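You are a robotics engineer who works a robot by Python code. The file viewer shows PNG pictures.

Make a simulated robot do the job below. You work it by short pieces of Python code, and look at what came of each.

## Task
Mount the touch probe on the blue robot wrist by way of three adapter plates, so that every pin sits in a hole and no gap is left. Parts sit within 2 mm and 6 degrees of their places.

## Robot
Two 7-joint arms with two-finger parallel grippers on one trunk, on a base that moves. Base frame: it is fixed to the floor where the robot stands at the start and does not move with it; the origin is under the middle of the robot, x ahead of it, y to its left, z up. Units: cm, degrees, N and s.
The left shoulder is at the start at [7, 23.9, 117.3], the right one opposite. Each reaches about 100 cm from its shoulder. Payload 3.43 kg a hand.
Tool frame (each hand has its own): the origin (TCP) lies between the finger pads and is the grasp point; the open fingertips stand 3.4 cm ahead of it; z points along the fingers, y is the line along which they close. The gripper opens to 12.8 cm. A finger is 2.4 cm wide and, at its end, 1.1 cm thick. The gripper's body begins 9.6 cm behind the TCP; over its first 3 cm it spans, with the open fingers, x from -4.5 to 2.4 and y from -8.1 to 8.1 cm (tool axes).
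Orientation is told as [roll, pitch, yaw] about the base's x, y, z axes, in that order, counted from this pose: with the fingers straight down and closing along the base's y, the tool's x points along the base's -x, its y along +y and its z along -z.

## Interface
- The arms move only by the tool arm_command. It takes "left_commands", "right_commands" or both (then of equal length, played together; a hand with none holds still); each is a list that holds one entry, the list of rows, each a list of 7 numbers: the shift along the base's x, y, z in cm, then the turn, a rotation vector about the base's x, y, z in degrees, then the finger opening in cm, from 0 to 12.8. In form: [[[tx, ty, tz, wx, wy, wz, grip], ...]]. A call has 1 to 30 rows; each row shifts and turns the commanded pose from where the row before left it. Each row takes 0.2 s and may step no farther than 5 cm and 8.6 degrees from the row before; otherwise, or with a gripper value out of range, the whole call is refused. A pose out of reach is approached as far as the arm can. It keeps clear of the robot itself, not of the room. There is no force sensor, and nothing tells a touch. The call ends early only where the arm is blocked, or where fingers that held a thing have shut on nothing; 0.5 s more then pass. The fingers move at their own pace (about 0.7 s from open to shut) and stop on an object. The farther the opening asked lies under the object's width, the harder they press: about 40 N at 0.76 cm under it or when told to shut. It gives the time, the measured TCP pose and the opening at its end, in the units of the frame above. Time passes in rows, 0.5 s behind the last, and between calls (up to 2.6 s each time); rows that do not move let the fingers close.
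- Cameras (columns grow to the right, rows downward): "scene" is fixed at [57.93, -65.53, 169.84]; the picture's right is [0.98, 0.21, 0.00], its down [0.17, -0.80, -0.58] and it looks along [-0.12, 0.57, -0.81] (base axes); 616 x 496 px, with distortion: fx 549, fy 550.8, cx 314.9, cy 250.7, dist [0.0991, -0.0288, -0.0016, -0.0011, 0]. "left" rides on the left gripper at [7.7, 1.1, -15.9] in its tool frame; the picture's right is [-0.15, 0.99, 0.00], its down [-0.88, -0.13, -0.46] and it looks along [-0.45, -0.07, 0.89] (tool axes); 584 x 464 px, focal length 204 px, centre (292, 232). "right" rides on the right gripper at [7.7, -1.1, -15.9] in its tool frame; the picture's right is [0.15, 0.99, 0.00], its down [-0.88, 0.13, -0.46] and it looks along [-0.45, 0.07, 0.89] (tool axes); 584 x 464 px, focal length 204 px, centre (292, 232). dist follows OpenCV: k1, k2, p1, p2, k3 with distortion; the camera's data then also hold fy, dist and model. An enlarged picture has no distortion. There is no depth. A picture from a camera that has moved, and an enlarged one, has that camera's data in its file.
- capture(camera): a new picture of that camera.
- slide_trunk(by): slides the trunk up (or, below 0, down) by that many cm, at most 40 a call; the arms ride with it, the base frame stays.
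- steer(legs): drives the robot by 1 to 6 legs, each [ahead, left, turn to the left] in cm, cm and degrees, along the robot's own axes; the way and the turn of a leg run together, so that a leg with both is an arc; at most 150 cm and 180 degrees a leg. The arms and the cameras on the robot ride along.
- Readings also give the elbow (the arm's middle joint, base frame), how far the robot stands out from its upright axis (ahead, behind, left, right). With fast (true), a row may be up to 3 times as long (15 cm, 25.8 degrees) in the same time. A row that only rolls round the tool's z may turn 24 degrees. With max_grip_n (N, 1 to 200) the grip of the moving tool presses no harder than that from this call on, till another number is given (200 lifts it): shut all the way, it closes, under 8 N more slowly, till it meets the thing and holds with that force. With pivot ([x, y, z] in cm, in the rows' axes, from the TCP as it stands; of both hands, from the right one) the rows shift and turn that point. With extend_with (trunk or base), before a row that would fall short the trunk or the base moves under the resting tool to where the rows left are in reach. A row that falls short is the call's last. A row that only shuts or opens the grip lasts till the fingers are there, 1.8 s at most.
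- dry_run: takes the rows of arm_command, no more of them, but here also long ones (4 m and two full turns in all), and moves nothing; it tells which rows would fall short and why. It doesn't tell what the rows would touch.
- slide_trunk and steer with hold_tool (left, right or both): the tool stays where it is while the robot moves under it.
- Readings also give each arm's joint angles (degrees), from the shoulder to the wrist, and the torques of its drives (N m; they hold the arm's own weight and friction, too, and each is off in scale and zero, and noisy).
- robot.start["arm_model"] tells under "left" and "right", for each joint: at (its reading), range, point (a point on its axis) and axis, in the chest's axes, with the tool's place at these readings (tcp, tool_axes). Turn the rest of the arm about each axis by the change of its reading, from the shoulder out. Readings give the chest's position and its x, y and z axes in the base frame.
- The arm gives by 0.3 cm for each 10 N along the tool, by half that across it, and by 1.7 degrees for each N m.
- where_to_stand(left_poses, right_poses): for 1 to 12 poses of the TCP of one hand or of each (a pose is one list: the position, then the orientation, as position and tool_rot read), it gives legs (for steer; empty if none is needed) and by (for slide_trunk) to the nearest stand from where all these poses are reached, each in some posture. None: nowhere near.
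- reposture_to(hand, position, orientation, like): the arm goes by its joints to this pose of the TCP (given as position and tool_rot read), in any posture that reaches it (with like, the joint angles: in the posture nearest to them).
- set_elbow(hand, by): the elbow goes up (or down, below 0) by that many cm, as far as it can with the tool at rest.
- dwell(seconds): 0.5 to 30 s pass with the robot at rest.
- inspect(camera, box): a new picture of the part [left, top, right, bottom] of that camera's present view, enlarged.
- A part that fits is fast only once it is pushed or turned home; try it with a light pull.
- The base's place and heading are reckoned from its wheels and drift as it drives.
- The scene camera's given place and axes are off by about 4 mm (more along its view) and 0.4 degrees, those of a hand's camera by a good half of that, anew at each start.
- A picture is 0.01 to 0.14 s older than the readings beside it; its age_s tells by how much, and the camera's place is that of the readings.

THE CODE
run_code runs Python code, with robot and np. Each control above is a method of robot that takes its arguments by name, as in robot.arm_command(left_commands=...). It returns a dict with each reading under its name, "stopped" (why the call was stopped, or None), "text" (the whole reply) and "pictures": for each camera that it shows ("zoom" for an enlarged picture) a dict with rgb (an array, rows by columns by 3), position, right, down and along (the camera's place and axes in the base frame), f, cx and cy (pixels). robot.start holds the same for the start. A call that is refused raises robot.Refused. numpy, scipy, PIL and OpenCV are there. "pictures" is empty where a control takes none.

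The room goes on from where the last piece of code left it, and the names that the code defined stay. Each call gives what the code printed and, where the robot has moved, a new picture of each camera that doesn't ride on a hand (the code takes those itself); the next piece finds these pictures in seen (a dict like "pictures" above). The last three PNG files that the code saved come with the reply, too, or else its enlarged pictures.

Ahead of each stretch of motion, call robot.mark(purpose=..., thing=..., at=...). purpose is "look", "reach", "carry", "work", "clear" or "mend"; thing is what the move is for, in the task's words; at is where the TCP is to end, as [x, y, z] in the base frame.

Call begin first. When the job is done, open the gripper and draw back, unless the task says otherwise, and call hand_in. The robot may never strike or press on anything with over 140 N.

Request:
begin()

```text
The code runs in /workdir/runs/start0.
time_s: 0.0
left_position: [63.01, -0.01, 116.52]
left_tool_rot: [0.0, 0.1, 0.0]
left_finger_gap: 12.78
left_joint angles: [102.4, 9.8, -72.3, 75.9, -82.4, 111.8, -110.5]
left_joint torques: [28.51, 0.37, 9.04, 1.01, -0.4, -0.25, 0.12]
left_elbow: [48.59, 28.23, 127.31]
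right_position: [45.69, -41.69, 120.23]
right_tool_rot: [0.1, 0.1, 0.0]
right_finger_gap: 12.82
right_joint angles: [-11.1, 127.7, 26.3, 110.0, -51.5, 87.4, -148.3]
right_joint torques: [12.0, 14.68, 8.01, -5.93, 0.06, -0.01, 0.05]
right_elbow: [14.9, -57.09, 143.41]
trunk travel left (down, up): [-65.3, 28.7]
robot x, y, heading: [0.17, -0.1, 0.1]
stands out: [68.1, 29.9, 36.0, 66.0]
chest position: [0.44, -0.13, 117.24]
chest axes: [[1.0, 0.0, -0.0037], [0.0, 1.0, 0.0016], [0.0037, -0.0016, 1.0]]
at 0 s; pictures: scene
```

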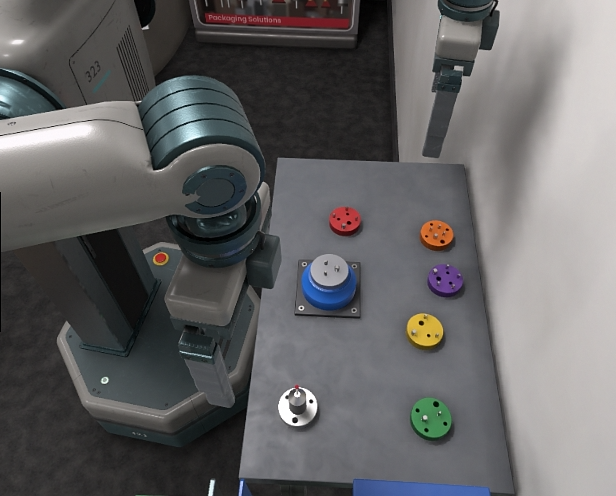

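```python
from PIL import Image
import json
print({k:(v if k not in('pictures','text','arm_model') else '...') for k,v in robot.start.items()})
print(robot.start['arm_model'])
Z={}
cs={'wrist':(329,279),'red':(345,220),'orange':(436,234),'purple':(446,280),'yellow':(425,330),'green':(431,417),'probe':(298,404)}
for k,(x,y) in cs.items():
    h=42 if k=='wrist' else 30
    r=robot.inspect(camera='scene',box=[x-h,y-h,x+h,y+h])
    Z[k]=r['pictures']['zoom']
    print(k,Z[k]['rgb'].shape,{a:b for a,b in Z[k].items() if a!='rgb'})
    Image.fromarray(Z[k]['rgb']).save(f'z_{k}.png')
print(r['text'])
```

```text
{'stopped': None, 'text': '...', 'time_s': 0.0, 'left_position': [63.01, -0.01, 116.52], 'left_tool_rot': [0.0, 0.1, 0.0], 'left_finger_gap': 12.78, 'left_joint angles': [102.4, 9.8, -72.3, 75.9, -82.4, 111.8, -110.5], 'left_joint torques': [28.51, 0.37, 9.04, 1.01, -0.4, -0.25, 0.12], 'left_elbow': [48.59, 28.23, 127.31], 'right_position': [45.69, -41.69, 120.23], 'right_tool_rot': [0.1, 0.1, 0.0], 'right_finger_gap': 12.82, 'right_joint angles': [-11.1, 127.7, 26.3, 110.0, -51.5, 87.4, -148.3], 'right_joint torques': [12.0, 14.68, 8.01, -5.93, 0.06, -0.01, 0.05], 'right_elbow': [14.9, -57.09, 143.41], 'trunk travel left (down, up)': [-65.3, 28.7], 'robot x, y, heading': [0.17, -0.1, 0.1], 'stands out': [68.1, 29.9, 36.0, 66.0], 'chest position': [0.44, -0.13, 117.24], 'chest axes': [[1.0, 0.0, -0.0037], [0.0, 1.0, 0.0016], [0.0037, -0.0016, 1.0]], 'pictures': '...', 'arm_model': '...'}
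{'left': {'at': [102.39, 9.78, -72.3, 75.92, -82.45, 111.83, -110.51], 'range': [[-66.0, 170.0], [-23.0, 147.0], [-147.0, 147.0], [2.0, 144.0], [-164.0, 164.0], [-115.0, 115.0], [-172.0, 172.0]], 'point': [[6.56, 16.51, 0.03], [6.56, 24.13, 0.02], [18.92, 26.32, 2.78], [48.06, 28.36, 10.31], [54.51, 20.29, 14.77], [61.9, 0.41, 23.38], [61.94, 0.39, 17.88]], 'axis': [[0.0, -1.0, 0.0016], [-0.2182, 0.0015, 0.9759], [-0.9617, -0.1703, -0.2147], [0.2583, -0.3011, -0.9179], [-0.3229, 0.8686, -0.3758], [0.9366, 0.3505, 0.0054], [-0.0065, 0.002, 1.0]], 'slides': [False, False, False, False, False, False, False], 'tcp': [62.06, 0.36, -0.22], 'tool_axes': [[-1.0, -0.0001, -0.0065], [0.0, 1.0, -0.002], [0.0065, -0.002, -1.0]]}, 'right': {'at': [-11.08, 127.69, 26.32, 109.99, -51.54, 87.39, -148.29], 'range': [[-66.0, 170.0], [-23.0, 147.0], [-147.0, 147.0], [2.0, 144.0], [-164.0, 164.0], [-115.0, 115.0], [-172.0, 172.0]], 'point': [[6.56, -16.15, 0.09], [6.56, -23.76, 0.1], [8.04, -33.92, 7.83], [14.59, -56.73, 26.45], [25.15, -53.2, 28.04], [44.61, -41.18, 27.1], [44.64, -41.19, 21.6]], 'axis': [[0.0, -1.0, 0.0016], [-0.9821, 0.0003, 0.1885], [0.1152, -0.7904, 0.6017], [-0.3017, 0.5493, 0.7793], [0.85, 0.5252, -0.0412], [-0.5258, 0.8506, -0.005], [0.0064, -0.0019, -1.0]], 'slides': [False, False, False, False, False, False, False], 'tcp': [44.76, -41.22, 3.5], 'tool_axes': [[-1.0, -0.0003, -0.0064], [-0.0003, 1.0, -0.0019], [0.0064, -0.0019, -1.0]]}}
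wrist (500, 616, 3) {'position': array([ 57.93, -65.53, 169.84]), 'right': array([0.9775, 0.2111, 0.    ]), 'down': array([ 0.1719, -0.796 , -0.5803]), 'along': array([-0.1225,  0.5673, -0.8144]), 'f': 3283.8, 'cx': 223.7, 'cy': 81.7, 'age_s': 0.027}
red (500, 616, 3) {'position': array([ 57.93, -65.53, 169.84]), 'right': array([0.9775, 0.2111, 0.    ]), 'down': array([ 0.1719, -0.796 , -0.5803]), 'along': array([-0.1225,  0.5673, -0.8144]), 'f': 4606.1, 'cx': 55.6, 'cy': 506.4, 'age_s': 0.027}
orange (500, 616, 3) {'position': array([ 57.93, -65.53, 169.84]), 'right': array([0.9775, 0.2111, 0.    ]), 'down': array([ 0.1719, -0.796 , -0.5803]), 'along': array([-0.1225,  0.5673, -0.8144]), 'f': 4606.1, 'cx': -703.1, 'cy': 389.0, 'age_s': 0.027}
purple (500, 616, 3) {'position': array([ 57.93, -65.53, 169.84]), 'right': array([0.9775, 0.2111, 0.    ]), 'down': array([ 0.1719, -0.796 , -0.5803]), 'along': array([-0.1225,  0.5673, -0.8144]), 'f': 4612.2, 'cx': -787.3, 'cy': 5.3, 'age_s': 0.027}
yellow (500, 616, 3) {'position': array([ 57.93, -65.53, 169.84]), 'right': array([0.9775, 0.2111, 0.    ]), 'down': array([ 0.1719, -0.796 , -0.5803]), 'along': array([-0.1225,  0.5673, -0.8144]), 'f': 4612.2, 'cx': -612.2, 'cy': -411.1, 'age_s': 0.027}
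green (500, 616, 3) {'position': array([ 57.93, -65.53, 169.84]), 'right': array([0.9775, 0.2111, 0.    ]), 'down': array([ 0.1719, -0.796 , -0.5803]), 'along': array([-0.1225,  0.5673, -0.8144]), 'f': 4668.4, 'cx': -668.7, 'cy': -1143.8, 'age_s': 0.027}
probe (500, 616, 3) {'position': array([ 57.93, -65.53, 169.84]), 'right': array([0.9775, 0.2111, 0.    ]), 'down': array([ 0.1719, -0.796 , -0.5803]), 'along': array([-0.1225,  0.5673, -0.8144]), 'f': 4674.6, 'cx': 450.8, 'cy': -1041.8, 'age_s': 0.027}
8.51 times; it has an f, cx and cy of its own
at 0 s; pictures: z_yellow.png, z_green.png, z_probe.png
```

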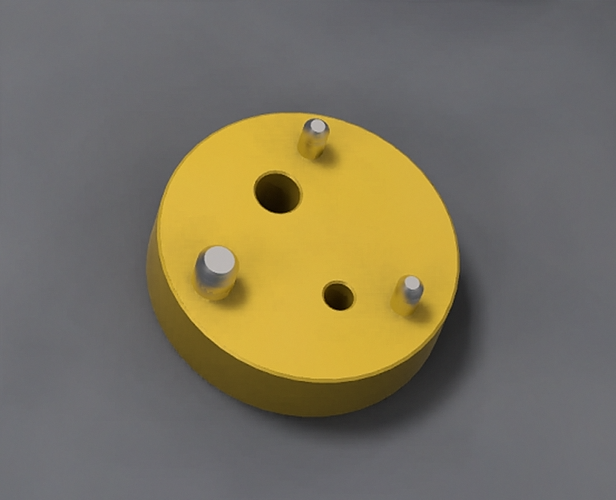

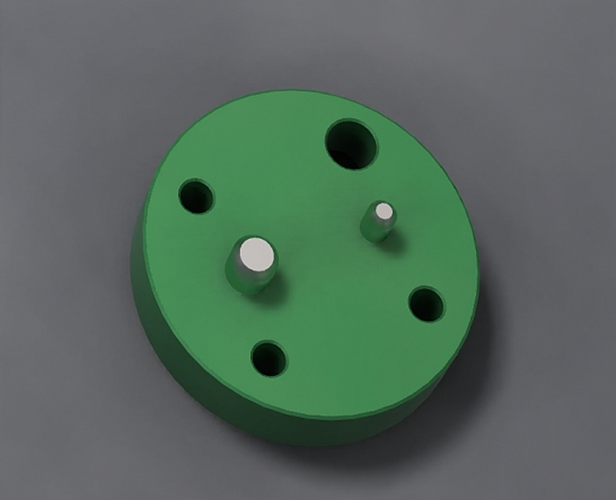

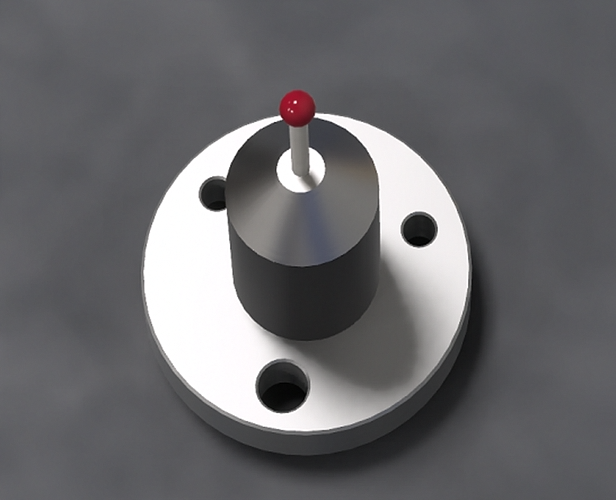

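View /workdir/runs/start0/z_wrist.png

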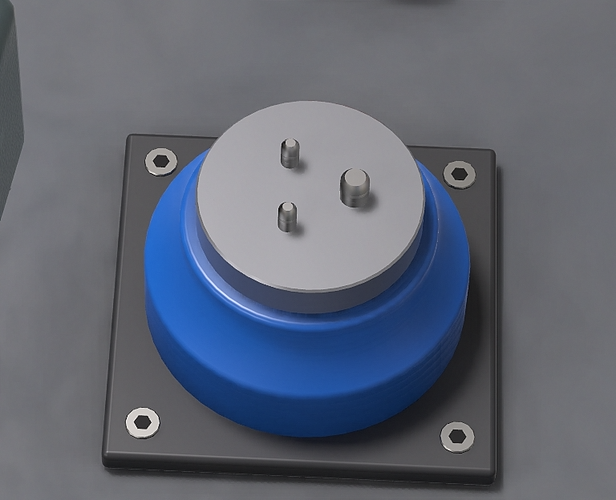

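View /workdir/runs/start0/z_red.png

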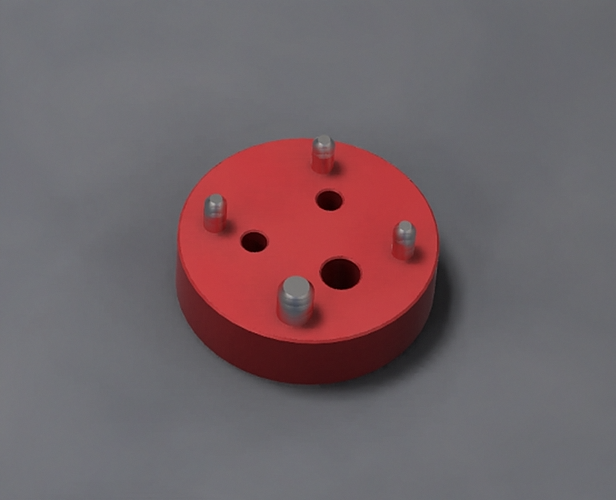

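View /workdir/runs/start0/z_orange.png

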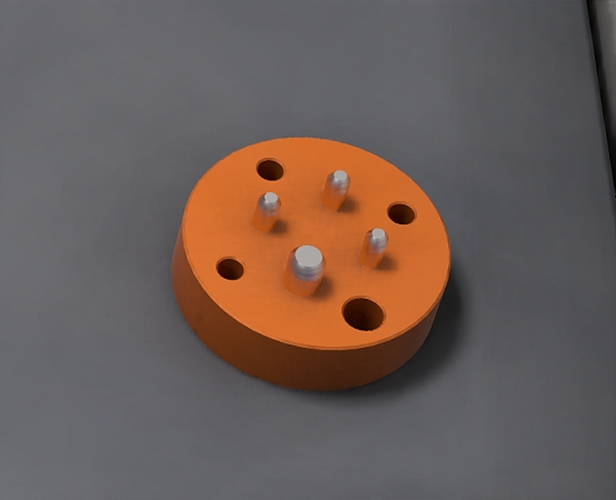

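View /workdir/runs/start0/z_purple.png

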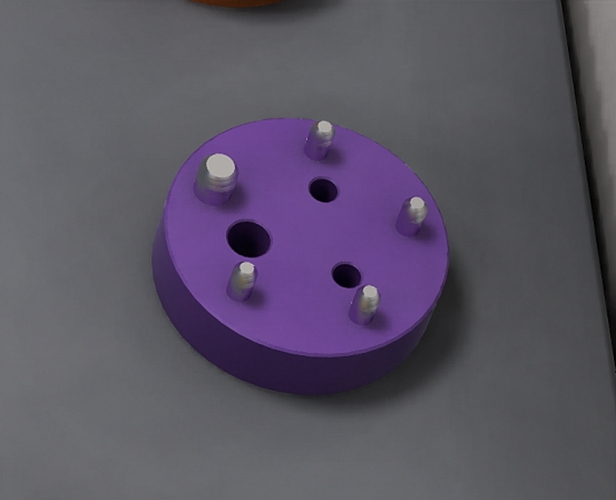

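```python
P0={}
for c in ['scene','left','right']:
    r=robot.capture(camera=c); P0[c]=r['pictures'][c]
    print(c,{a:b for a,b in P0[c].items() if a!='rgb'})
    Image.fromarray(P0[c]['rgb']).resize((P0[c]['rgb'].shape[1]*2,P0[c]['rgb'].shape[0]*2),Image.LANCZOS).save(f'p0_{c}.png')
```

```text
scene {'position': array([ 57.93, -65.53, 169.84]), 'right': array([0.9775, 0.2111, 0.    ]), 'down': array([ 0.1719, -0.796 , -0.5803]), 'along': array([-0.1225,  0.5673, -0.8144]), 'f': 549.0, 'cx': 314.9, 'cy': 250.7, 'fy': 550.8, 'dist': array([ 0.0991, -0.0288, -0.0016, -0.0011,  0.    ]), 'model': 'radial', 'age_s': 0.027}
left {'position': array([ 55.27,   1.04, 132.52]), 'right': array([0.1455, 0.9893, 0.0018]), 'down': array([ 0.8809, -0.1304,  0.4552]), 'along': array([ 0.4506, -0.0645, -0.8904]), 'f': 203.6, 'cx': 292.0, 'cy': 232.0, 'age_s': 0.043}
right {'position': array([ 37.92, -42.74, 136.24]), 'right': array([-0.1468,  0.9892,  0.0014]), 'down': array([0.8803, 0.1301, 0.4563]), 'along': array([ 0.4512,  0.0683, -0.8898]), 'f': 203.6, 'cx': 292.0, 'cy': 232.0, 'age_s': 0.043}
at 0 s; pictures: p0_scene.png, p0_left.png, p0_right.png
```

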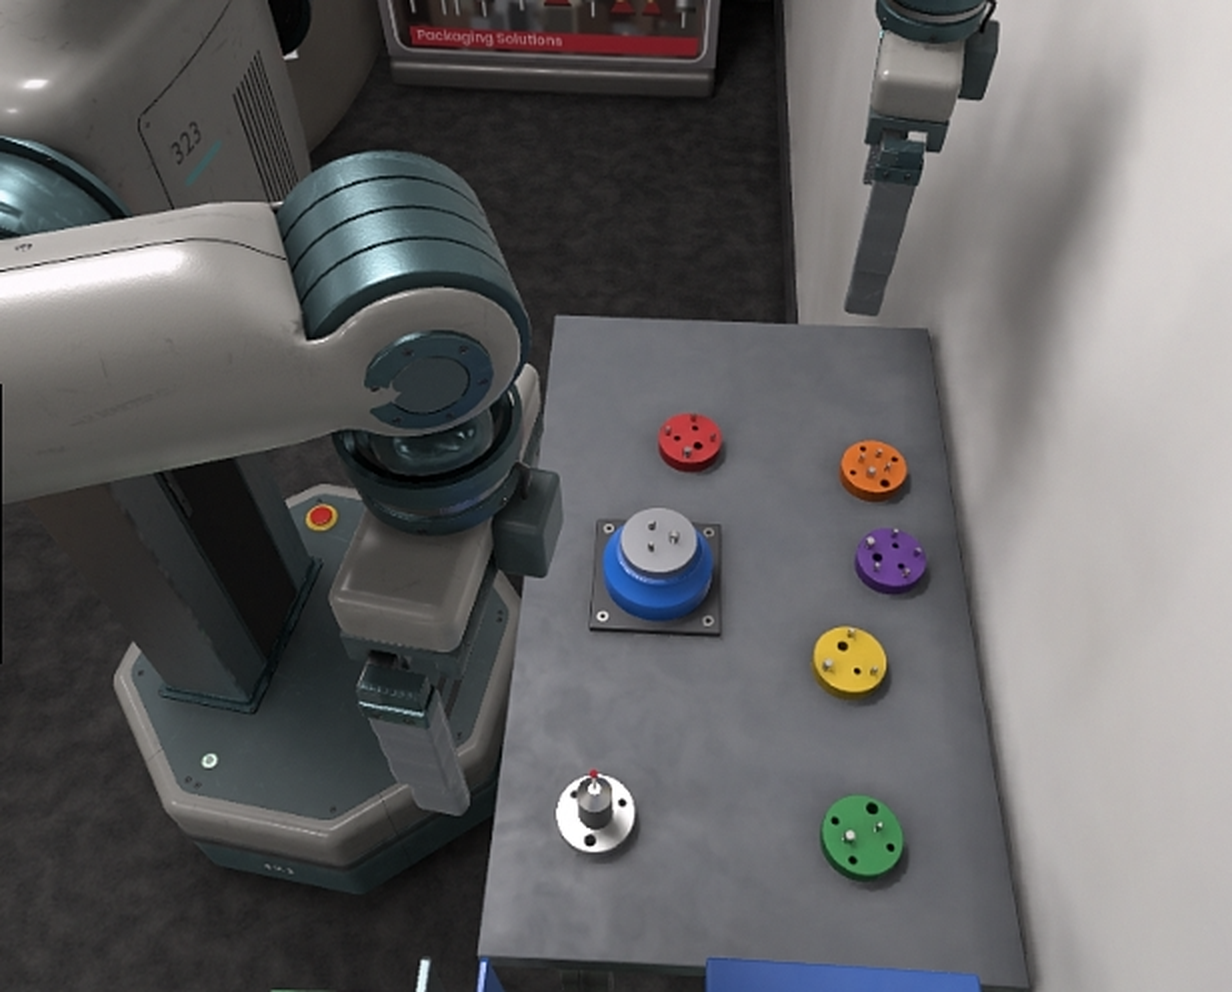

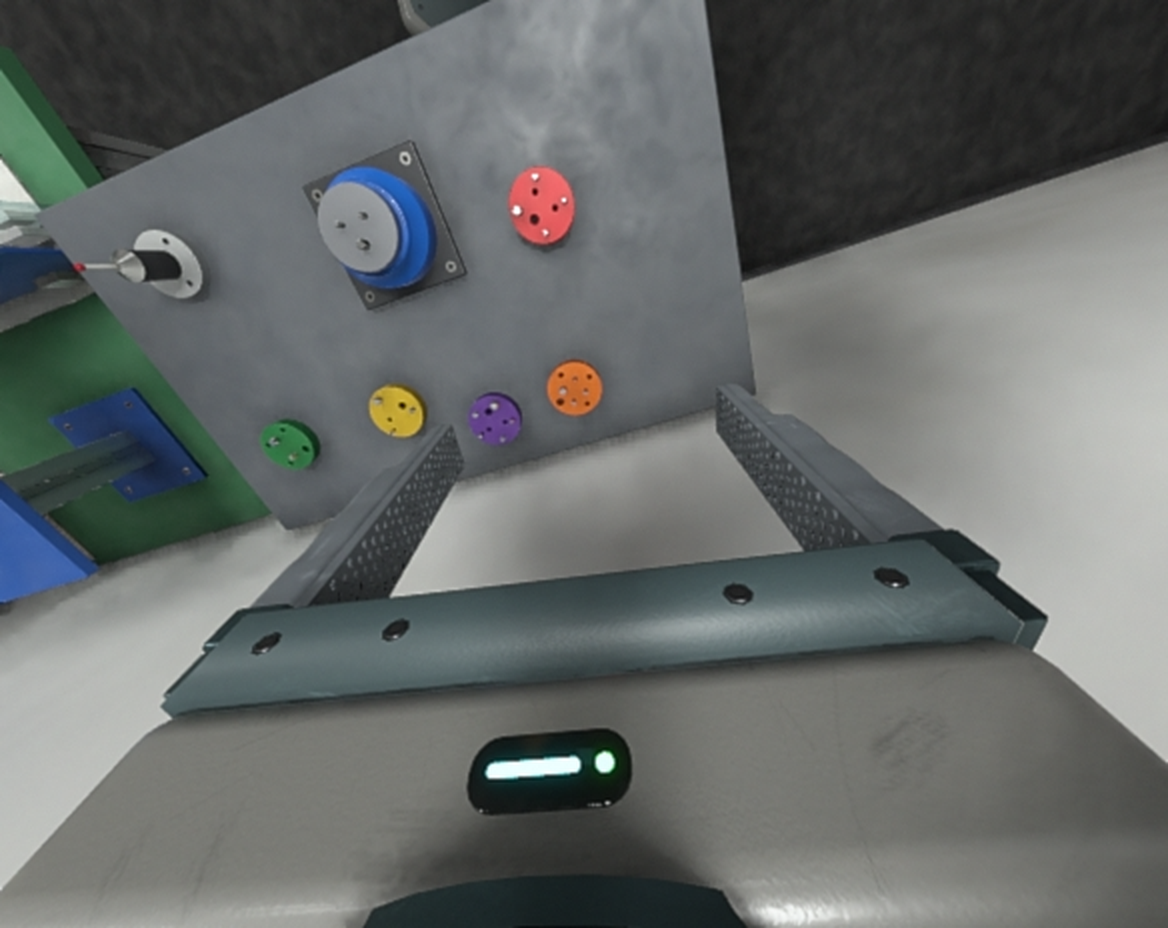

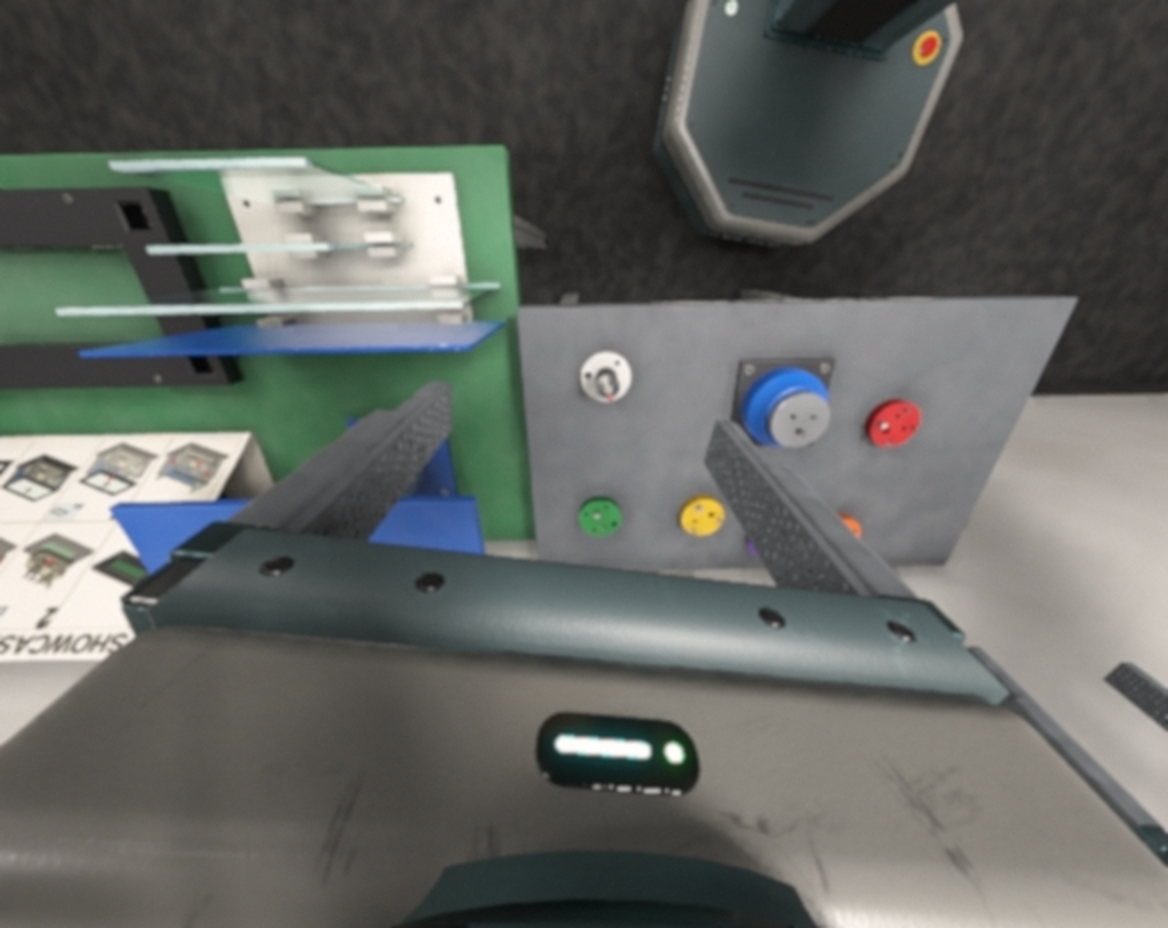

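```python
ZL={};ZR={}
cl={'wrist':(190,113,46),'red':(271,102,30),'orange':(287,194,30),'purple':(247,209,30),'yellow':(198,205,30),'green':(145,222,30),'probe':(72,132,40)}
cr={'wrist':(394,203,32),'red':(447,212,30),'yellow':(351,258,30),'green':(300,258,30),'probe':(303,189,30)}
for cam,cc,D in (('left',cl,ZL),('right',cr,ZR)):
    for k,(x,y,h) in cc.items():
        r=robot.inspect(camera=cam,box=[x-h,y-h,x+h,y+h]); D[k]=r['pictures']['zoom']
        print(cam,k,D[k]['rgb'].shape,D[k]['f'],D[k]['cx'],D[k]['cy'])
def montage(ims,cols,name):
    h=max(i.shape[0] for i in ims); w=max(i.shape[1] for i in ims)
    rows=(len(ims)+cols-1)//cols
    M=np.zeros((rows*h,cols*w,3),np.uint8)
    for n,i in enumerate(ims):
        M[(n//cols)*h:(n//cols)*h+i.shape[0],(n%cols)*w:(n%cols)*w+i.shape[1]]=i
    Image.fromarray(M).save(name)
montage([ZL[k]['rgb'] for k in ['wrist','red','yellow','green','probe','orange']],3,'mL.png')
montage([ZR[k]['rgb'] for k in ['wrist','red','yellow','green','probe']],3,'mR.png')
```

```text
left wrist (464, 584, 3) 1026.9 806.4 832.2
left red (464, 584, 3) 1574.6 454.4 1237.3
left orange (464, 584, 3) 1574.6 330.7 525.9
left purple (464, 584, 3) 1574.6 640.0 409.9
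left yellow (464, 584, 3) 1574.6 1018.9 440.8
left green (464, 584, 3) 1574.6 1428.8 309.3
left probe (464, 584, 3) 1180.9 1568.0 812.0
right wrist (464, 584, 3) 1476.2 -447.5 442.2
right red (464, 584, 3) 1574.6 -906.7 386.7
right yellow (464, 584, 3) 1574.6 -164.3 30.9
right green (464, 584, 3) 1574.6 230.1 30.9
right probe (464, 584, 3) 1574.6 206.9 564.5
at 0 s; pictures: mL.png, mR.png
```

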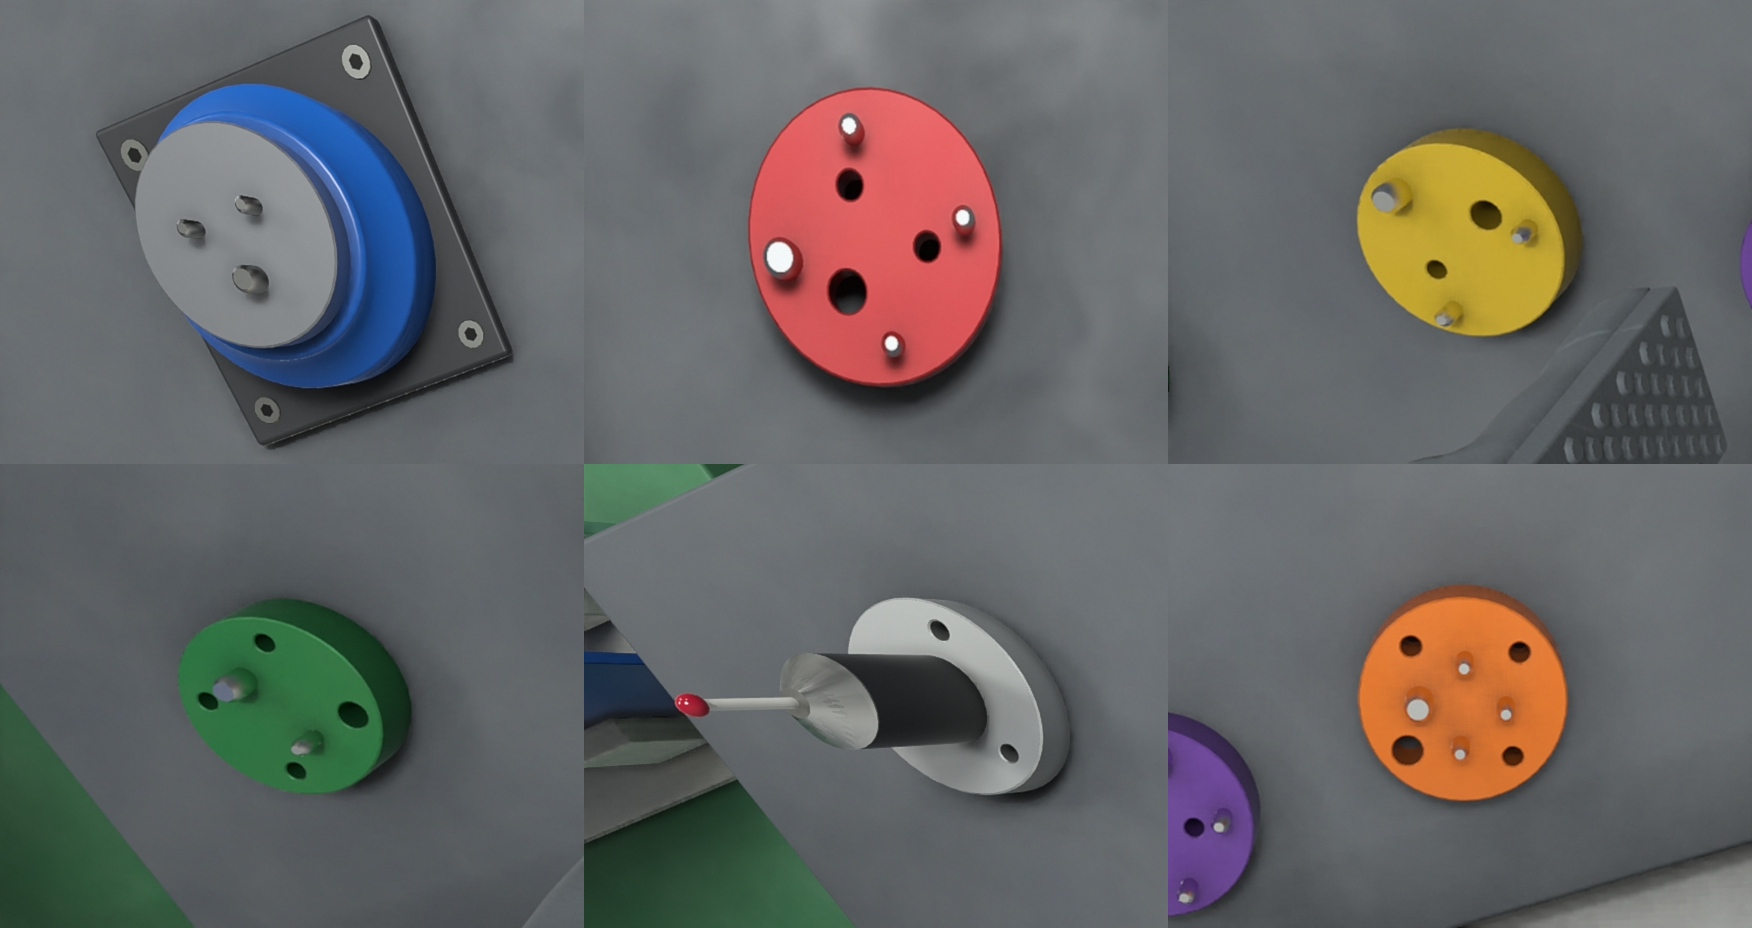

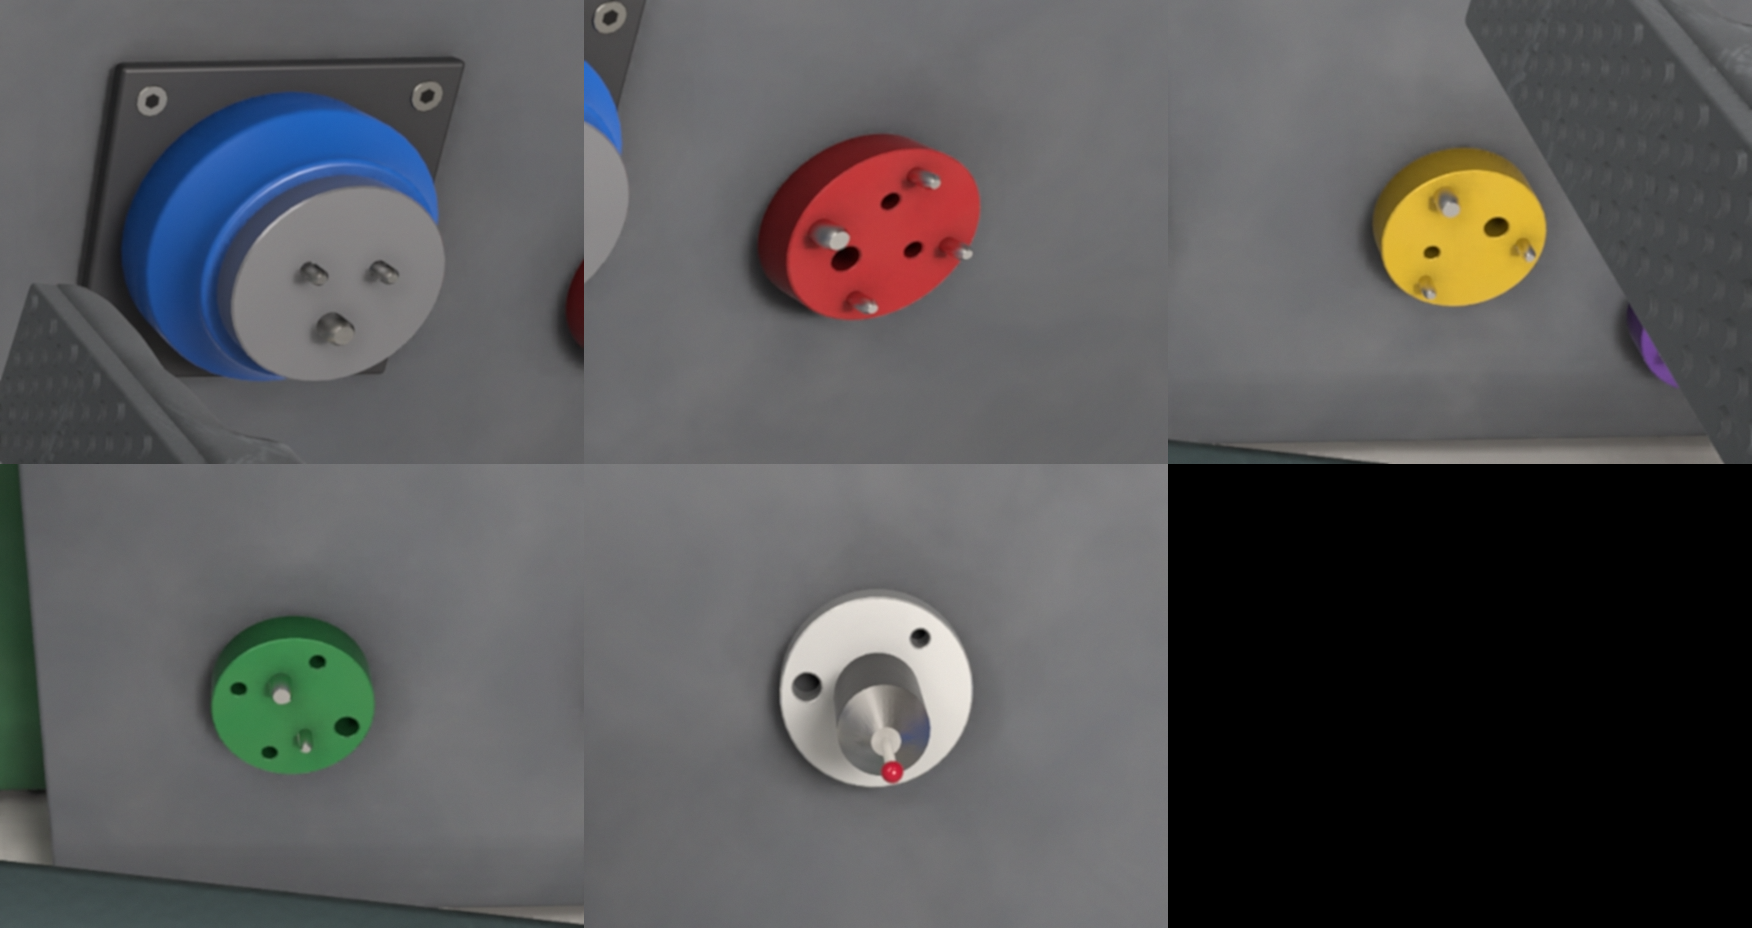

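```python
from scipy.spatial.transform import Rotation as Rot
from scipy.optimize import least_squares
np.set_printoptions(precision=3,suppress=True,linewidth=150)
F={ 'scene':{
 'wrist':{'A':(142.5,422.5),'B':(161,161),'C':(459,174),'D':(457.5,436.5),'P0':(356,175.5),'P1':(290,142.5),'P2':(287.5,206.5)},
 'red':{'H0':(340,272.5),'H1':(329,199.5),'H2':(254,241),'P0':(295.5,284.5),'P1':(405,225.5),'P2':(323,139),'P3':(215.5,199)},
 'yellow':{'H0':(277.5,191.5),'H1':(338.5,295),'P0':(218.5,260),'P1':(412.5,283),'P2':(317.5,126)},
 'green':{'H0':(351.5,143.5),'H1':(196,196),'H2':(268.5,358),'H3':(426.5,303.5),'P0':(257,254),'P1':(384,210.5)},
 'probe':{'H0':(283.5,385.5),'H1':(419,229),'H2':(216,193),'ball':(297,108)},
 'orange':{'H0':(363.5,314),'H1':(401.5,213),'H2':(270,169),'H3':(230,268),'P0':(307.5,256.5),'P1':(377.5,234),'P2':(339.5,175.5),'P3':(270.5,197.5)}},
 'left':{
 'wrist':{'A':(134,155),'B':(356,61),'C':(470.5,333.5),'D':(266.5,410)},
 'red':{'H0':(263.5,291.5),'H1':(343,246.5),'H2':(265.5,184.5),'P0':(195,257),'P1':(307.5,343),'P2':(378.5,217),'P3':(264.5,125)},
 'yellow':{'H0':(318,214.5),'H1':(268.5,269),'P0':(215.5,197.5),'P1':(274,320),'P2':(351.5,237)},
 'green':{'H0':(353,250.5),'H1':(264,178.5),'H2':(207,237),'H3':(296,306.5),'P0':(226,226),'P1':(298,285)},
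 'probe':{'H1':(425,289),'H2':(355.5,165.5),'ball':(108,241)},
 'orange':{'H0':(239.5,286),'H1':(345,292),'H2':(351.5,188),'H3':(242.5,181.5),'P0':(249.5,245.5),'P1':(292,290),'P2':(338,251),'P3':(296,204.5)}},
 'right':{
 'wrist':{'A':(152,100.5),'B':(427,96),'P0':(340,334),'P1':(391,276),'P2':(320,278)},
 'red':{'H0':(261.5,258),'H1':(329,249),'H2':(306.5,200.5),'P0':(255,239.5),'P1':(287,307.5),'P2':(382,254),'P3':(350,181.5)},
 'yellow':{'H0':(328.5,226.5),'H1':(264,252),'P0':(283,208.5),'P1':(261,294.5),'P2':(361,255.5)},
 'green':{'H0':(346.5,262),'H1':(317.5,197.5),'H2':(238.5,224.5),'H3':(269.5,288),'P0':(281.5,231.5),'P1':(305.5,283.5)},
 'probe':{'H0':(223,222),'H2':(336,173.5),'ball':(308,308)}}}
PIC={'scene':Z,'left':ZL,'right':ZR}
def camR(p):
    M=np.array([p['right'],p['down'],p['along']]).T
    u,s,vt=np.linalg.svd(M); return u@vt
def campose(p,d=None):
    R=camR(p); t=np.array(p['position'],float)
    if d is not None:
        t=t+R@d[:3]; R=R@Rot.from_rotvec(np.radians(d[3:6])).as_matrix()
    return R,t
def proj(p,X,d=None):
    R,t=campose(p,d); q=(np.asarray(X)-t)@R
    return np.stack([p['f']*q[...,0]/q[...,2]+p['cx'],p['f']*q[...,1]/q[...,2]+p['cy']],-1)
def ray(p,uv,d=None):
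    R,t=campose(p,d); uv=np.asarray(uv,float)
    v=np.stack([(uv[...,0]-p['cx'])/p['f'],(uv[...,1]-p['cy'])/p['f'],np.ones(uv.shape[:-1])],-1)@R.T
    return t,v/np.linalg.norm(v,axis=-1,keepdims=True)
def onz(p,uv,z,d=None):
    t,v=ray(p,uv,d); return t+v*((z-t[2])/v[...,2])[...,None]
obs=[(c,k,n,np.array(uv)) for c in F for k in F[c] for n,uv in F[c][k].items()]
names=sorted({(k,n) for c,k,n,uv in obs})
def tri(rs):
    A=np.zeros((3,3));b=np.zeros(3)
    for t,v in rs:
        M=np.eye(3)-np.outer(v,v);A+=M;b+=M@t
    return np.linalg.solve(A,b)
X0=np.array([tri([ray(PIC[c][k],uv) for c,k,n,uv in obs if (k,n)==nm]) for nm in names])
cams=['scene','left','right']
sig={'scene':np.array([.3,.3,.5,.3,.3,.3]),'left':np.array([.17,.17,.25,.17,.17,.17]),'right':np.array([.17,.17,.25,.17,.17,.17])}
def res(x):
    D={c:x[6*i:6*i+6] for i,c in enumerate(cams)}; X=x[18:].reshape(-1,3)
    r=[(proj(PIC[c][k],X[names.index((k,n))],D[c])-uv)/0.8 for c,k,n,uv in obs]
    return np.concatenate(r+[D[c]/sig[c] for c in cams])
s=least_squares(res,np.r_[np.zeros(18),X0.ravel()],loss='soft_l1')
D0={c:s.x[6*i:6*i+6] for i,c in enumerate(cams)}; XB=dict(zip(names,s.x[18:].reshape(-1,3)))
print(D0, np.sqrt(np.mean(s.fun**2)))
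for nm,x0 in zip(names,X0): print(nm,XB[nm],x0)
```

```text
{'scene': array([ 0.075,  0.143,  0.046, -0.221,  0.391, -0.098]), 'left': array([ 0.024, -0.188, -0.093, -0.074, -0.178, -0.038]), 'right': array([-0.032,  0.134, -0.004,  0.079,  0.18 ,  0.251])} 0.5385616302814173
('green', 'H0') [ 70.015 -33.589  89.986] [ 69.74  -33.444  90.123]
('green', 'H1') [ 67.447 -35.099  89.992] [ 67.189 -34.953  90.127]
('green', 'H2') [ 68.949 -37.66   90.006] [ 68.691 -37.504  90.136]
('green', 'H3') [ 71.518 -36.147  89.993] [ 71.244 -35.986  90.129]
('green', 'P0') [ 68.469 -36.212  90.821] [ 68.208 -36.065  90.945]
('green', 'P1') [ 70.533 -35.007  90.849] [ 70.264 -34.862  90.975]
('orange', 'H0') [68.751 -3.575 90.004] [68.271 -3.48  90.673]
('orange', 'H1') [69.35  -0.662 90.021] [68.842 -0.624 90.761]
('orange', 'H2') [66.433 -0.064 90.035] [65.968 -0.033 90.765]
('orange', 'H3') [65.825 -2.978 90.039] [65.383 -2.892 90.698]
('orange', 'P0') [67.344 -3.009 90.927] [66.885 -2.925 91.597]
('orange', 'P1') [68.768 -2.065 90.909] [68.282 -2.    91.611]
('orange', 'P2') [67.841 -0.65  90.926] [67.362 -0.613 91.656]
('orange', 'P3') [66.42  -1.579 90.926] [65.965 -1.52  91.618]
('probe', 'H0') [ 50.18  -40.189  89.479] [ 49.626 -40.473  91.389]
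('probe', 'H1') [ 51.893 -37.009  89.571] [ 51.632 -36.741  89.717]
('probe', 'H2') [ 48.238 -37.118  89.553] [ 48.035 -37.049  89.649]
('probe', 'ball') [ 50.104 -38.135  97.092] [ 49.915 -38.051  97.176]
('red', 'H0') [51.586 -2.917 90.044] [51.319 -2.873 90.094]
('red', 'H1') [50.986 -0.937 90.046] [50.716 -0.889 90.082]
('red', 'H2') [49.564 -2.454 90.049] [49.296 -2.404 90.073]
('red', 'P0') [50.778 -4.212 90.994] [50.511 -4.167 91.03 ]
('red', 'P1') [52.812 -2.036 90.929] [52.544 -1.994 90.981]
('red', 'P2') [50.641 -0.014 90.956] [50.373  0.036 90.983]
('red', 'P3') [48.606 -2.181 90.925] [48.333 -2.125 90.923]
('wrist', 'A') [ 46.89  -21.775  89.311] [ 46.658 -21.735  89.383]
('wrist', 'B') [ 45.468 -13.084  89.328] [ 45.218 -13.048  89.358]
('wrist', 'C') [ 54.134 -11.68   89.308] [ 53.826 -11.493  89.695]
('wrist', 'D') [ 55.571 -20.36   89.309] [ 55.268 -20.115  89.613]
('wrist', 'P0') [ 51.718 -16.508  95.426] [ 51.081 -17.484  97.087]
('wrist', 'P1') [ 49.74  -15.747  95.401] [ 49.158 -16.786  97.1  ]
('wrist', 'P2') [ 50.088 -17.829  95.437] [ 49.497 -18.819  97.161]
('yellow', 'H0') [ 66.633 -20.703  90.   ] [ 66.342 -20.605  90.164]
('yellow', 'H1') [ 67.997 -22.68   90.007] [ 67.706 -22.571  90.174]
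('yellow', 'P0') [ 65.578 -22.9    90.883] [ 65.285 -22.789  91.023]
('yellow', 'P1') [ 69.24  -22.607  90.867] [ 68.95  -22.509  91.018]
('yellow', 'P2') [ 67.164 -19.584  90.821] [ 66.873 -19.493  90.977]
at 0 s; pictures: none, as the robot has not moved
```

```python
import cv2
from scipy.ndimage import map_coordinates, gaussian_filter
def pat(k,pre):
    pts=np.array([XB[n] for n in names if n[0]==k and n[1].startswith(pre)])
    c=pts.mean(0); d=pts-c
    return c,np.hypot(d[:,0],d[:,1]),np.degrees(np.arctan2(d[:,1],d[:,0]))
for k in ['wrist','red','green','yellow','probe','orange']:
    for pre in 'HP':
        if any(n[0]==k and n[1].startswith(pre) for n in names): print(k,pre,*pat(k,pre))
def circ(c,r,n=90,a0=0,a1=360):
    a=np.radians(np.linspace(a0,a1,n,endpoint=False)); return np.asarray(c)+r*np.stack([np.cos(a),np.sin(a),0*a],-1)
def overlay(p,curves,d=None,sc=2):
    im=cv2.resize(p['rgb'],None,fx=sc,fy=sc,interpolation=cv2.INTER_CUBIC).copy()
    for C in curves:
        for u in proj(p,C,d):
            if np.all(np.abs(u)<5000): cv2.circle(im,(int(round(u[0]*sc*16-8)),int(round(u[1]*sc*16-8))),16,(0,255,255),-1,cv2.LINE_AA,4)
    return im
ims=[]
for k in ['red','green']:
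    c=pat(k,'H')[0]
    ims.append(overlay(Z[k],[circ(c,2.8),circ(c-[0,0,1.6],2.8)],D0['scene']))
c=pat('probe','H')[0]
ims.append(overlay(Z['probe'],[circ(c,2.8),circ(c-[0,0,1.2],2.8),circ(c,1.25),circ(c+[0,0,3.5],1.25)],D0['scene']))
c=pat('wrist','P')[0]-[0,0,.9]
ims.append(overlay(Z['wrist'],[circ(c,3.0),circ(c-[0,0,1.2],3.0)],D0['scene']))
montage(ims,2,'ov.png')
```

```text
wrist P [ 50.515 -16.694  95.421] [1.217 1.225 1.212] [   8.822  129.3   -110.622]
red H [50.712 -2.102 90.046] [1.195 1.198 1.201] [ -42.984   76.758 -162.989]
red P [50.709 -2.111 90.951] [2.102 2.104 2.098 2.105] [ -88.137    2.033   91.856 -178.087]
green H [ 69.482 -35.624  89.994] [2.103 2.102 2.105 2.102] [  75.335  165.545 -104.676  -14.411]
green P [ 69.501 -35.61   90.835] [1.195 1.195] [-149.703   30.297]
yellow H [ 67.315 -21.692  90.003] [1.201 1.201] [124.611 -55.389]
yellow P [ 67.328 -21.697  90.857] [2.123 2.118 2.119] [-145.486  -25.45    94.423]
probe H [ 50.104 -38.106  89.534] [2.085 2.099 2.111] [-87.91   31.496 152.118]
orange H [67.59  -1.82  90.025] [2.104 2.107 2.102 2.111] [ -56.505   33.337  123.387 -146.719]
orange P [67.593 -1.826 90.922] [1.209 1.198 1.201 1.199] [-101.889  -11.53    78.08   168.111]
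at 0 s; pictures: none, as the robot has not moved
```

View /workdir/runs/start0/ov.png

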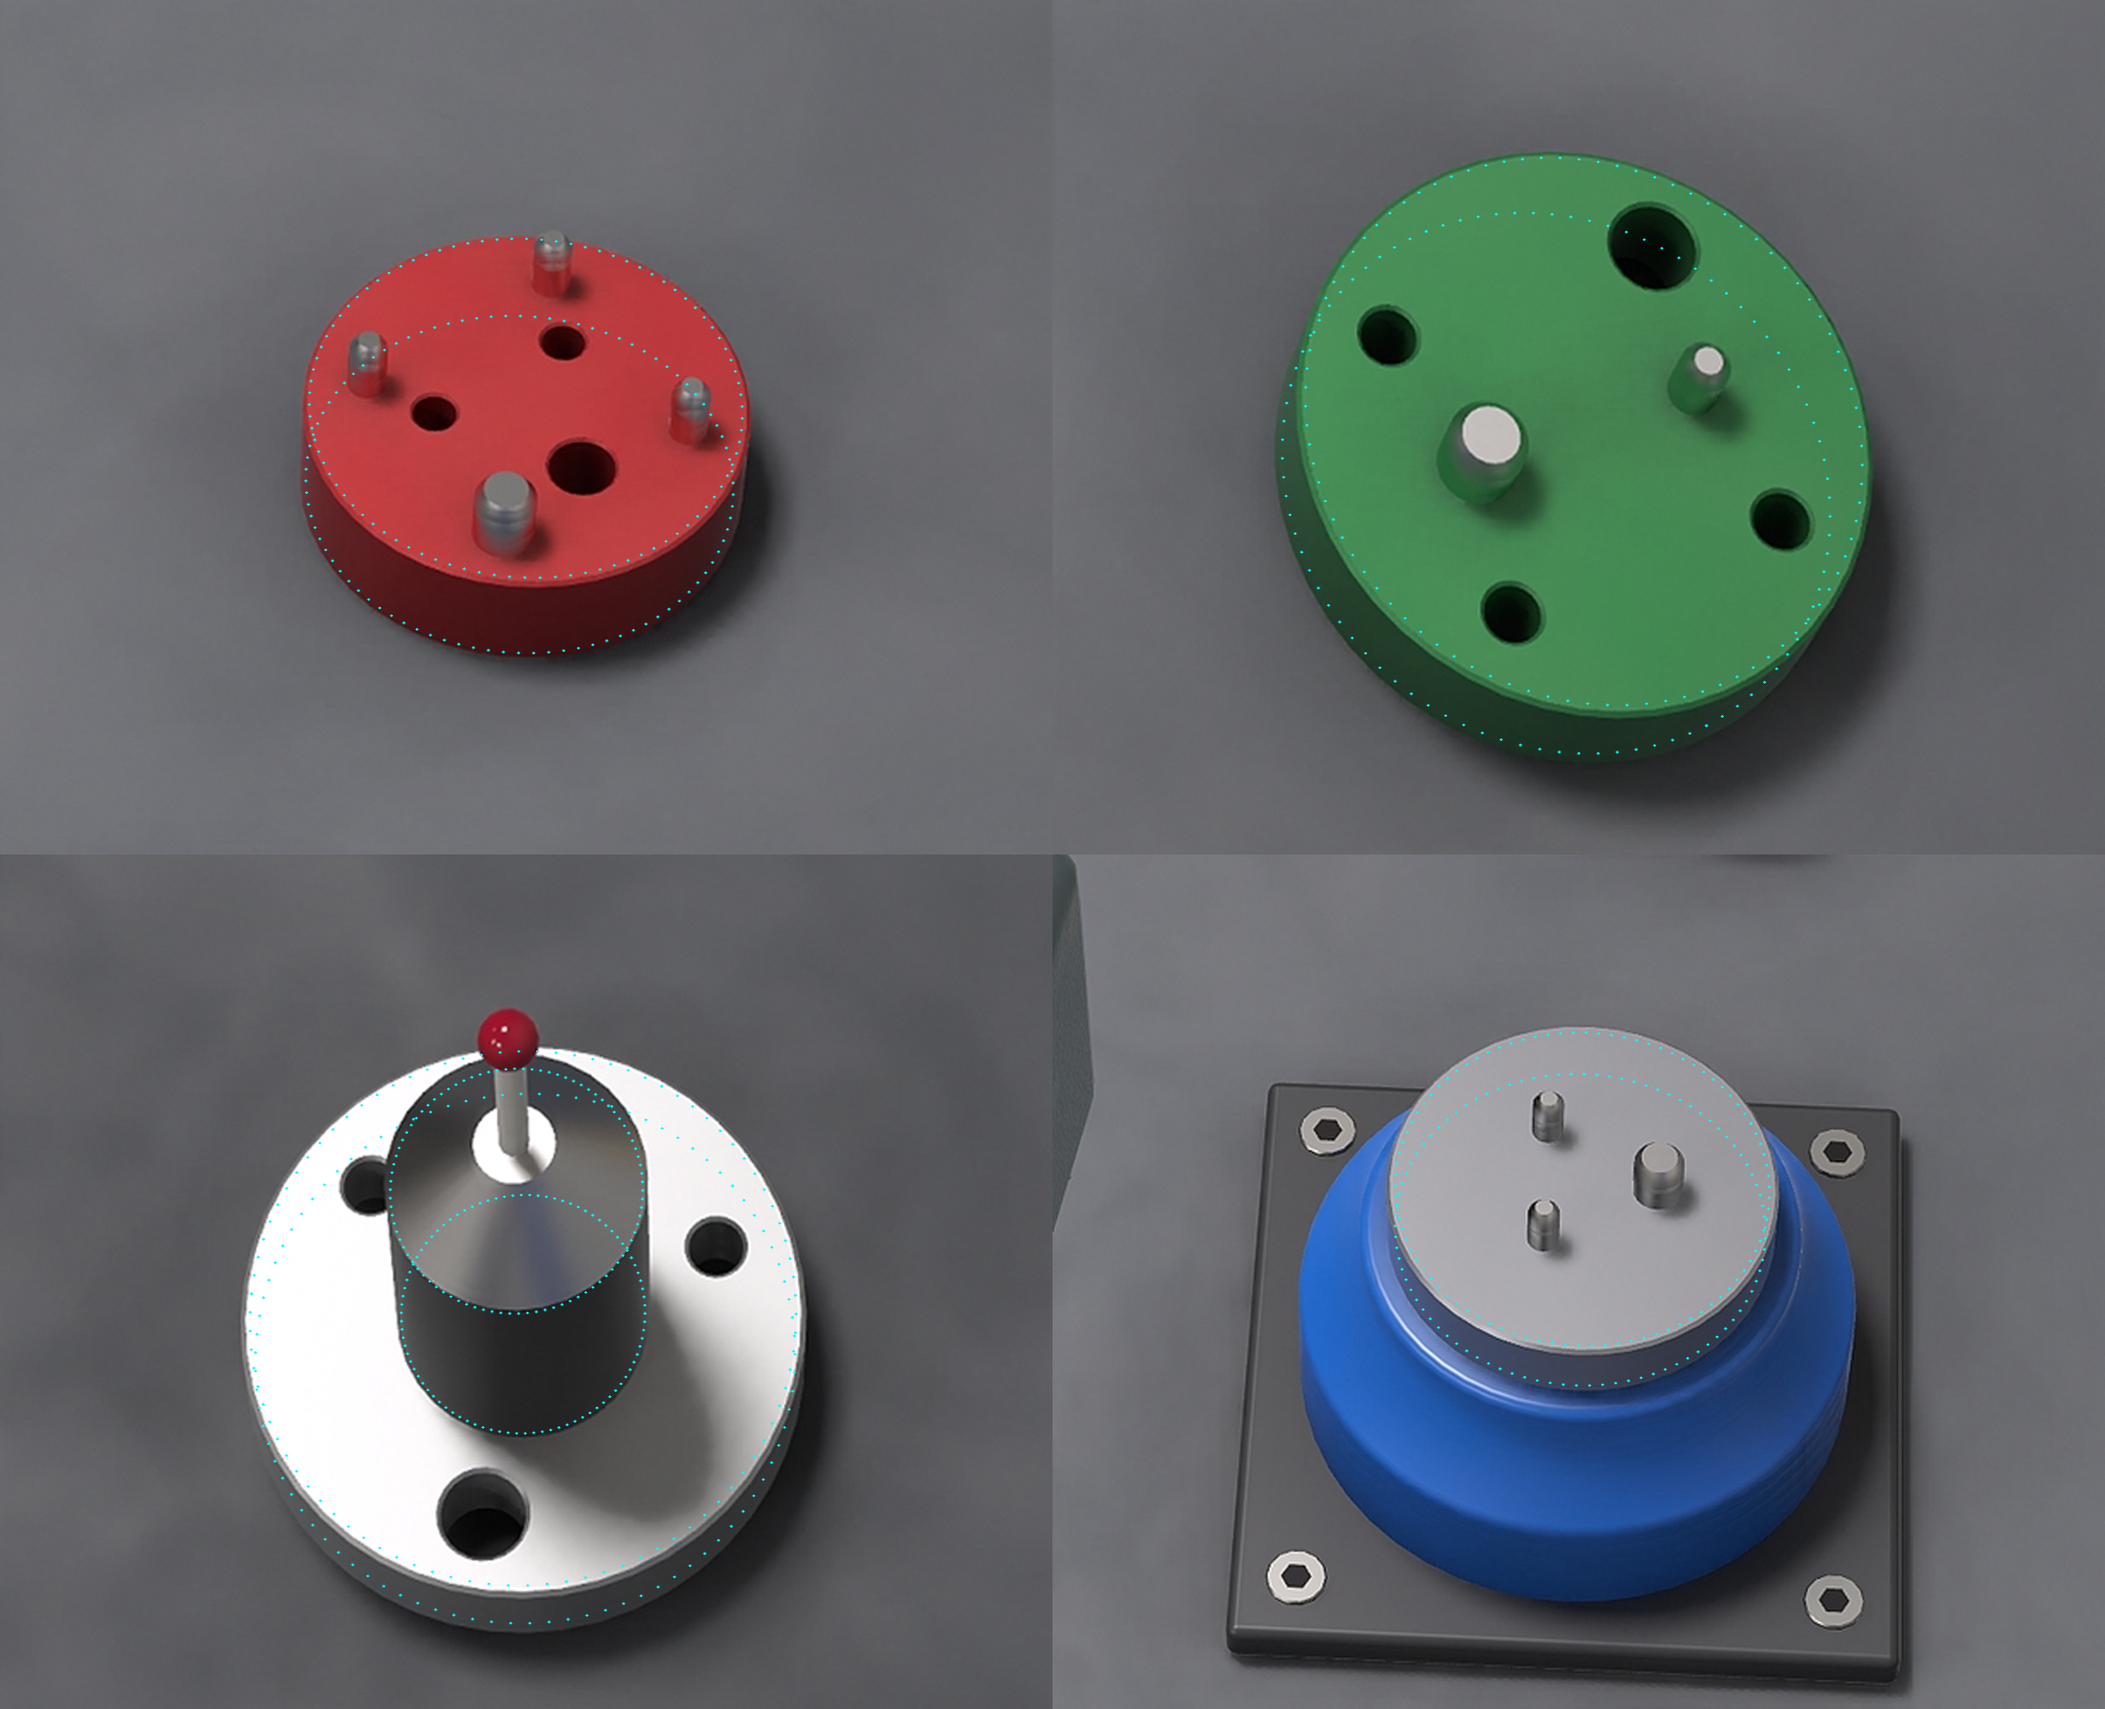

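```python
def und(uv):
    p=P0['scene'];K=np.array([[p['f'],0,p['cx']],[0,p['fy'],p['cy']],[0,0,1]])
    q=cv2.undistortPoints(np.array([[uv]],float),K,p['dist'])[0,0]
    return np.array([q[0]*p['f']+p['cx'],q[1]*p['f']+p['cy']])
print('wall foot',onz(P0['left'],np.array([[745,278],[1168,143]])/2,0,D0['left']), onz(P0['left'],np.array([[745,278],[1168,143]])/2,8,D0['left']))
print('table',[onz(P0['scene'],und(np.array(u)/2),88.4,D0['scene']) for u in [(928,328),(1029,985),(556,316),(478,955)]])
print('blue near corner',tri([ray(P0['scene'],und((707/2,960/2)),D0['scene']),ray(P0['right'],(477/2,497/2),D0['right'])]))
print('blue far corner',tri([ray(P0['scene'],und((978/2,976/2)),D0['scene']),ray(P0['left'],(97/2,568/2),D0['left'])]))
print('blue pane',tri([ray(P0['scene'],und((484/2,960/2)),D0['scene']),ray(P0['right'],(465/2,349/2),D0['right'])]))
print('glass pane',tri([ray(P0['scene'],und((425/2,960/2)),D0['scene']),ray(P0['right'],(462/2,307/2),D0['right'])]))
R0=np.diag([-1.,1,-1])
def toolR(rpy): return Rot.from_euler('xyz',rpy,degrees=True).as_matrix()@R0
def dry(hand,poses):
    cur=np.r_[robot.start[hand+'_position'],robot.start[hand+'_tool_rot'][2]];rows=[]
    for p in poses:
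        p=np.array(p,float);d=p-cur;rows.append([*d[:3],0,0,d[3],8.]);cur=p
    r=robot.dry_run(**{hand+'_commands':[[[float(v) for v in x] for x in rows]]}); print(r['text'])
dry('left',[[50.7,-2.1,97,10],[50.7,-2.1,92.1,10],[50.7,-2.1,101,10],[50.5,-16.7,101,62],[50.5,-16.7,98,62]])
dry('right',[[69.5,-35.6,100,10],[69.5,-35.6,92.1,10],[69.5,-35.6,103,10],[50.5,-16.7,103,-101],[50.5,-16.7,99.5,-101],[50.5,-16.7,104,-101],[67.3,-21.7,100,-45],[67.3,-21.7,92.1,-45],[50.5,-16.7,104,-70],[50.1,-38.1,104,0],[50.1,-38.1,93.5,0],[50.5,-16.7,106,-83]])
```

```text
wall foot [[ 67.969  47.23    0.   ]
 [ 51.581 154.991   0.   ]] [[ 67.19   44.445   8.   ]
 [ 51.792 145.7     8.   ]]
table [array([71.597, 18.097, 88.4  ]), array([ 81.491, -42.791,  88.4  ]), array([34.339, 11.777, 88.4  ]), array([ 44.299, -49.071,  88.4  ])]
blue near corner [ 59.563 -49.658 103.345]
blue far corner [ 74.172 -47.26  103.49 ]
blue pane [ 46.673 -51.692 100.175]
glass pane [ 43.245 -52.202  99.613]
every row is in reach
right hand would fall short: row 7, 8, 9 (row 7: joint 1, 2 at its end (1 is at the shoulder); short by 2.4 cm and 8.0 degrees; another posture of the arm reaches the last pose; with extend_with the robot looks for a place from which the rows are in reach)
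at 0 s; pictures: scene
```

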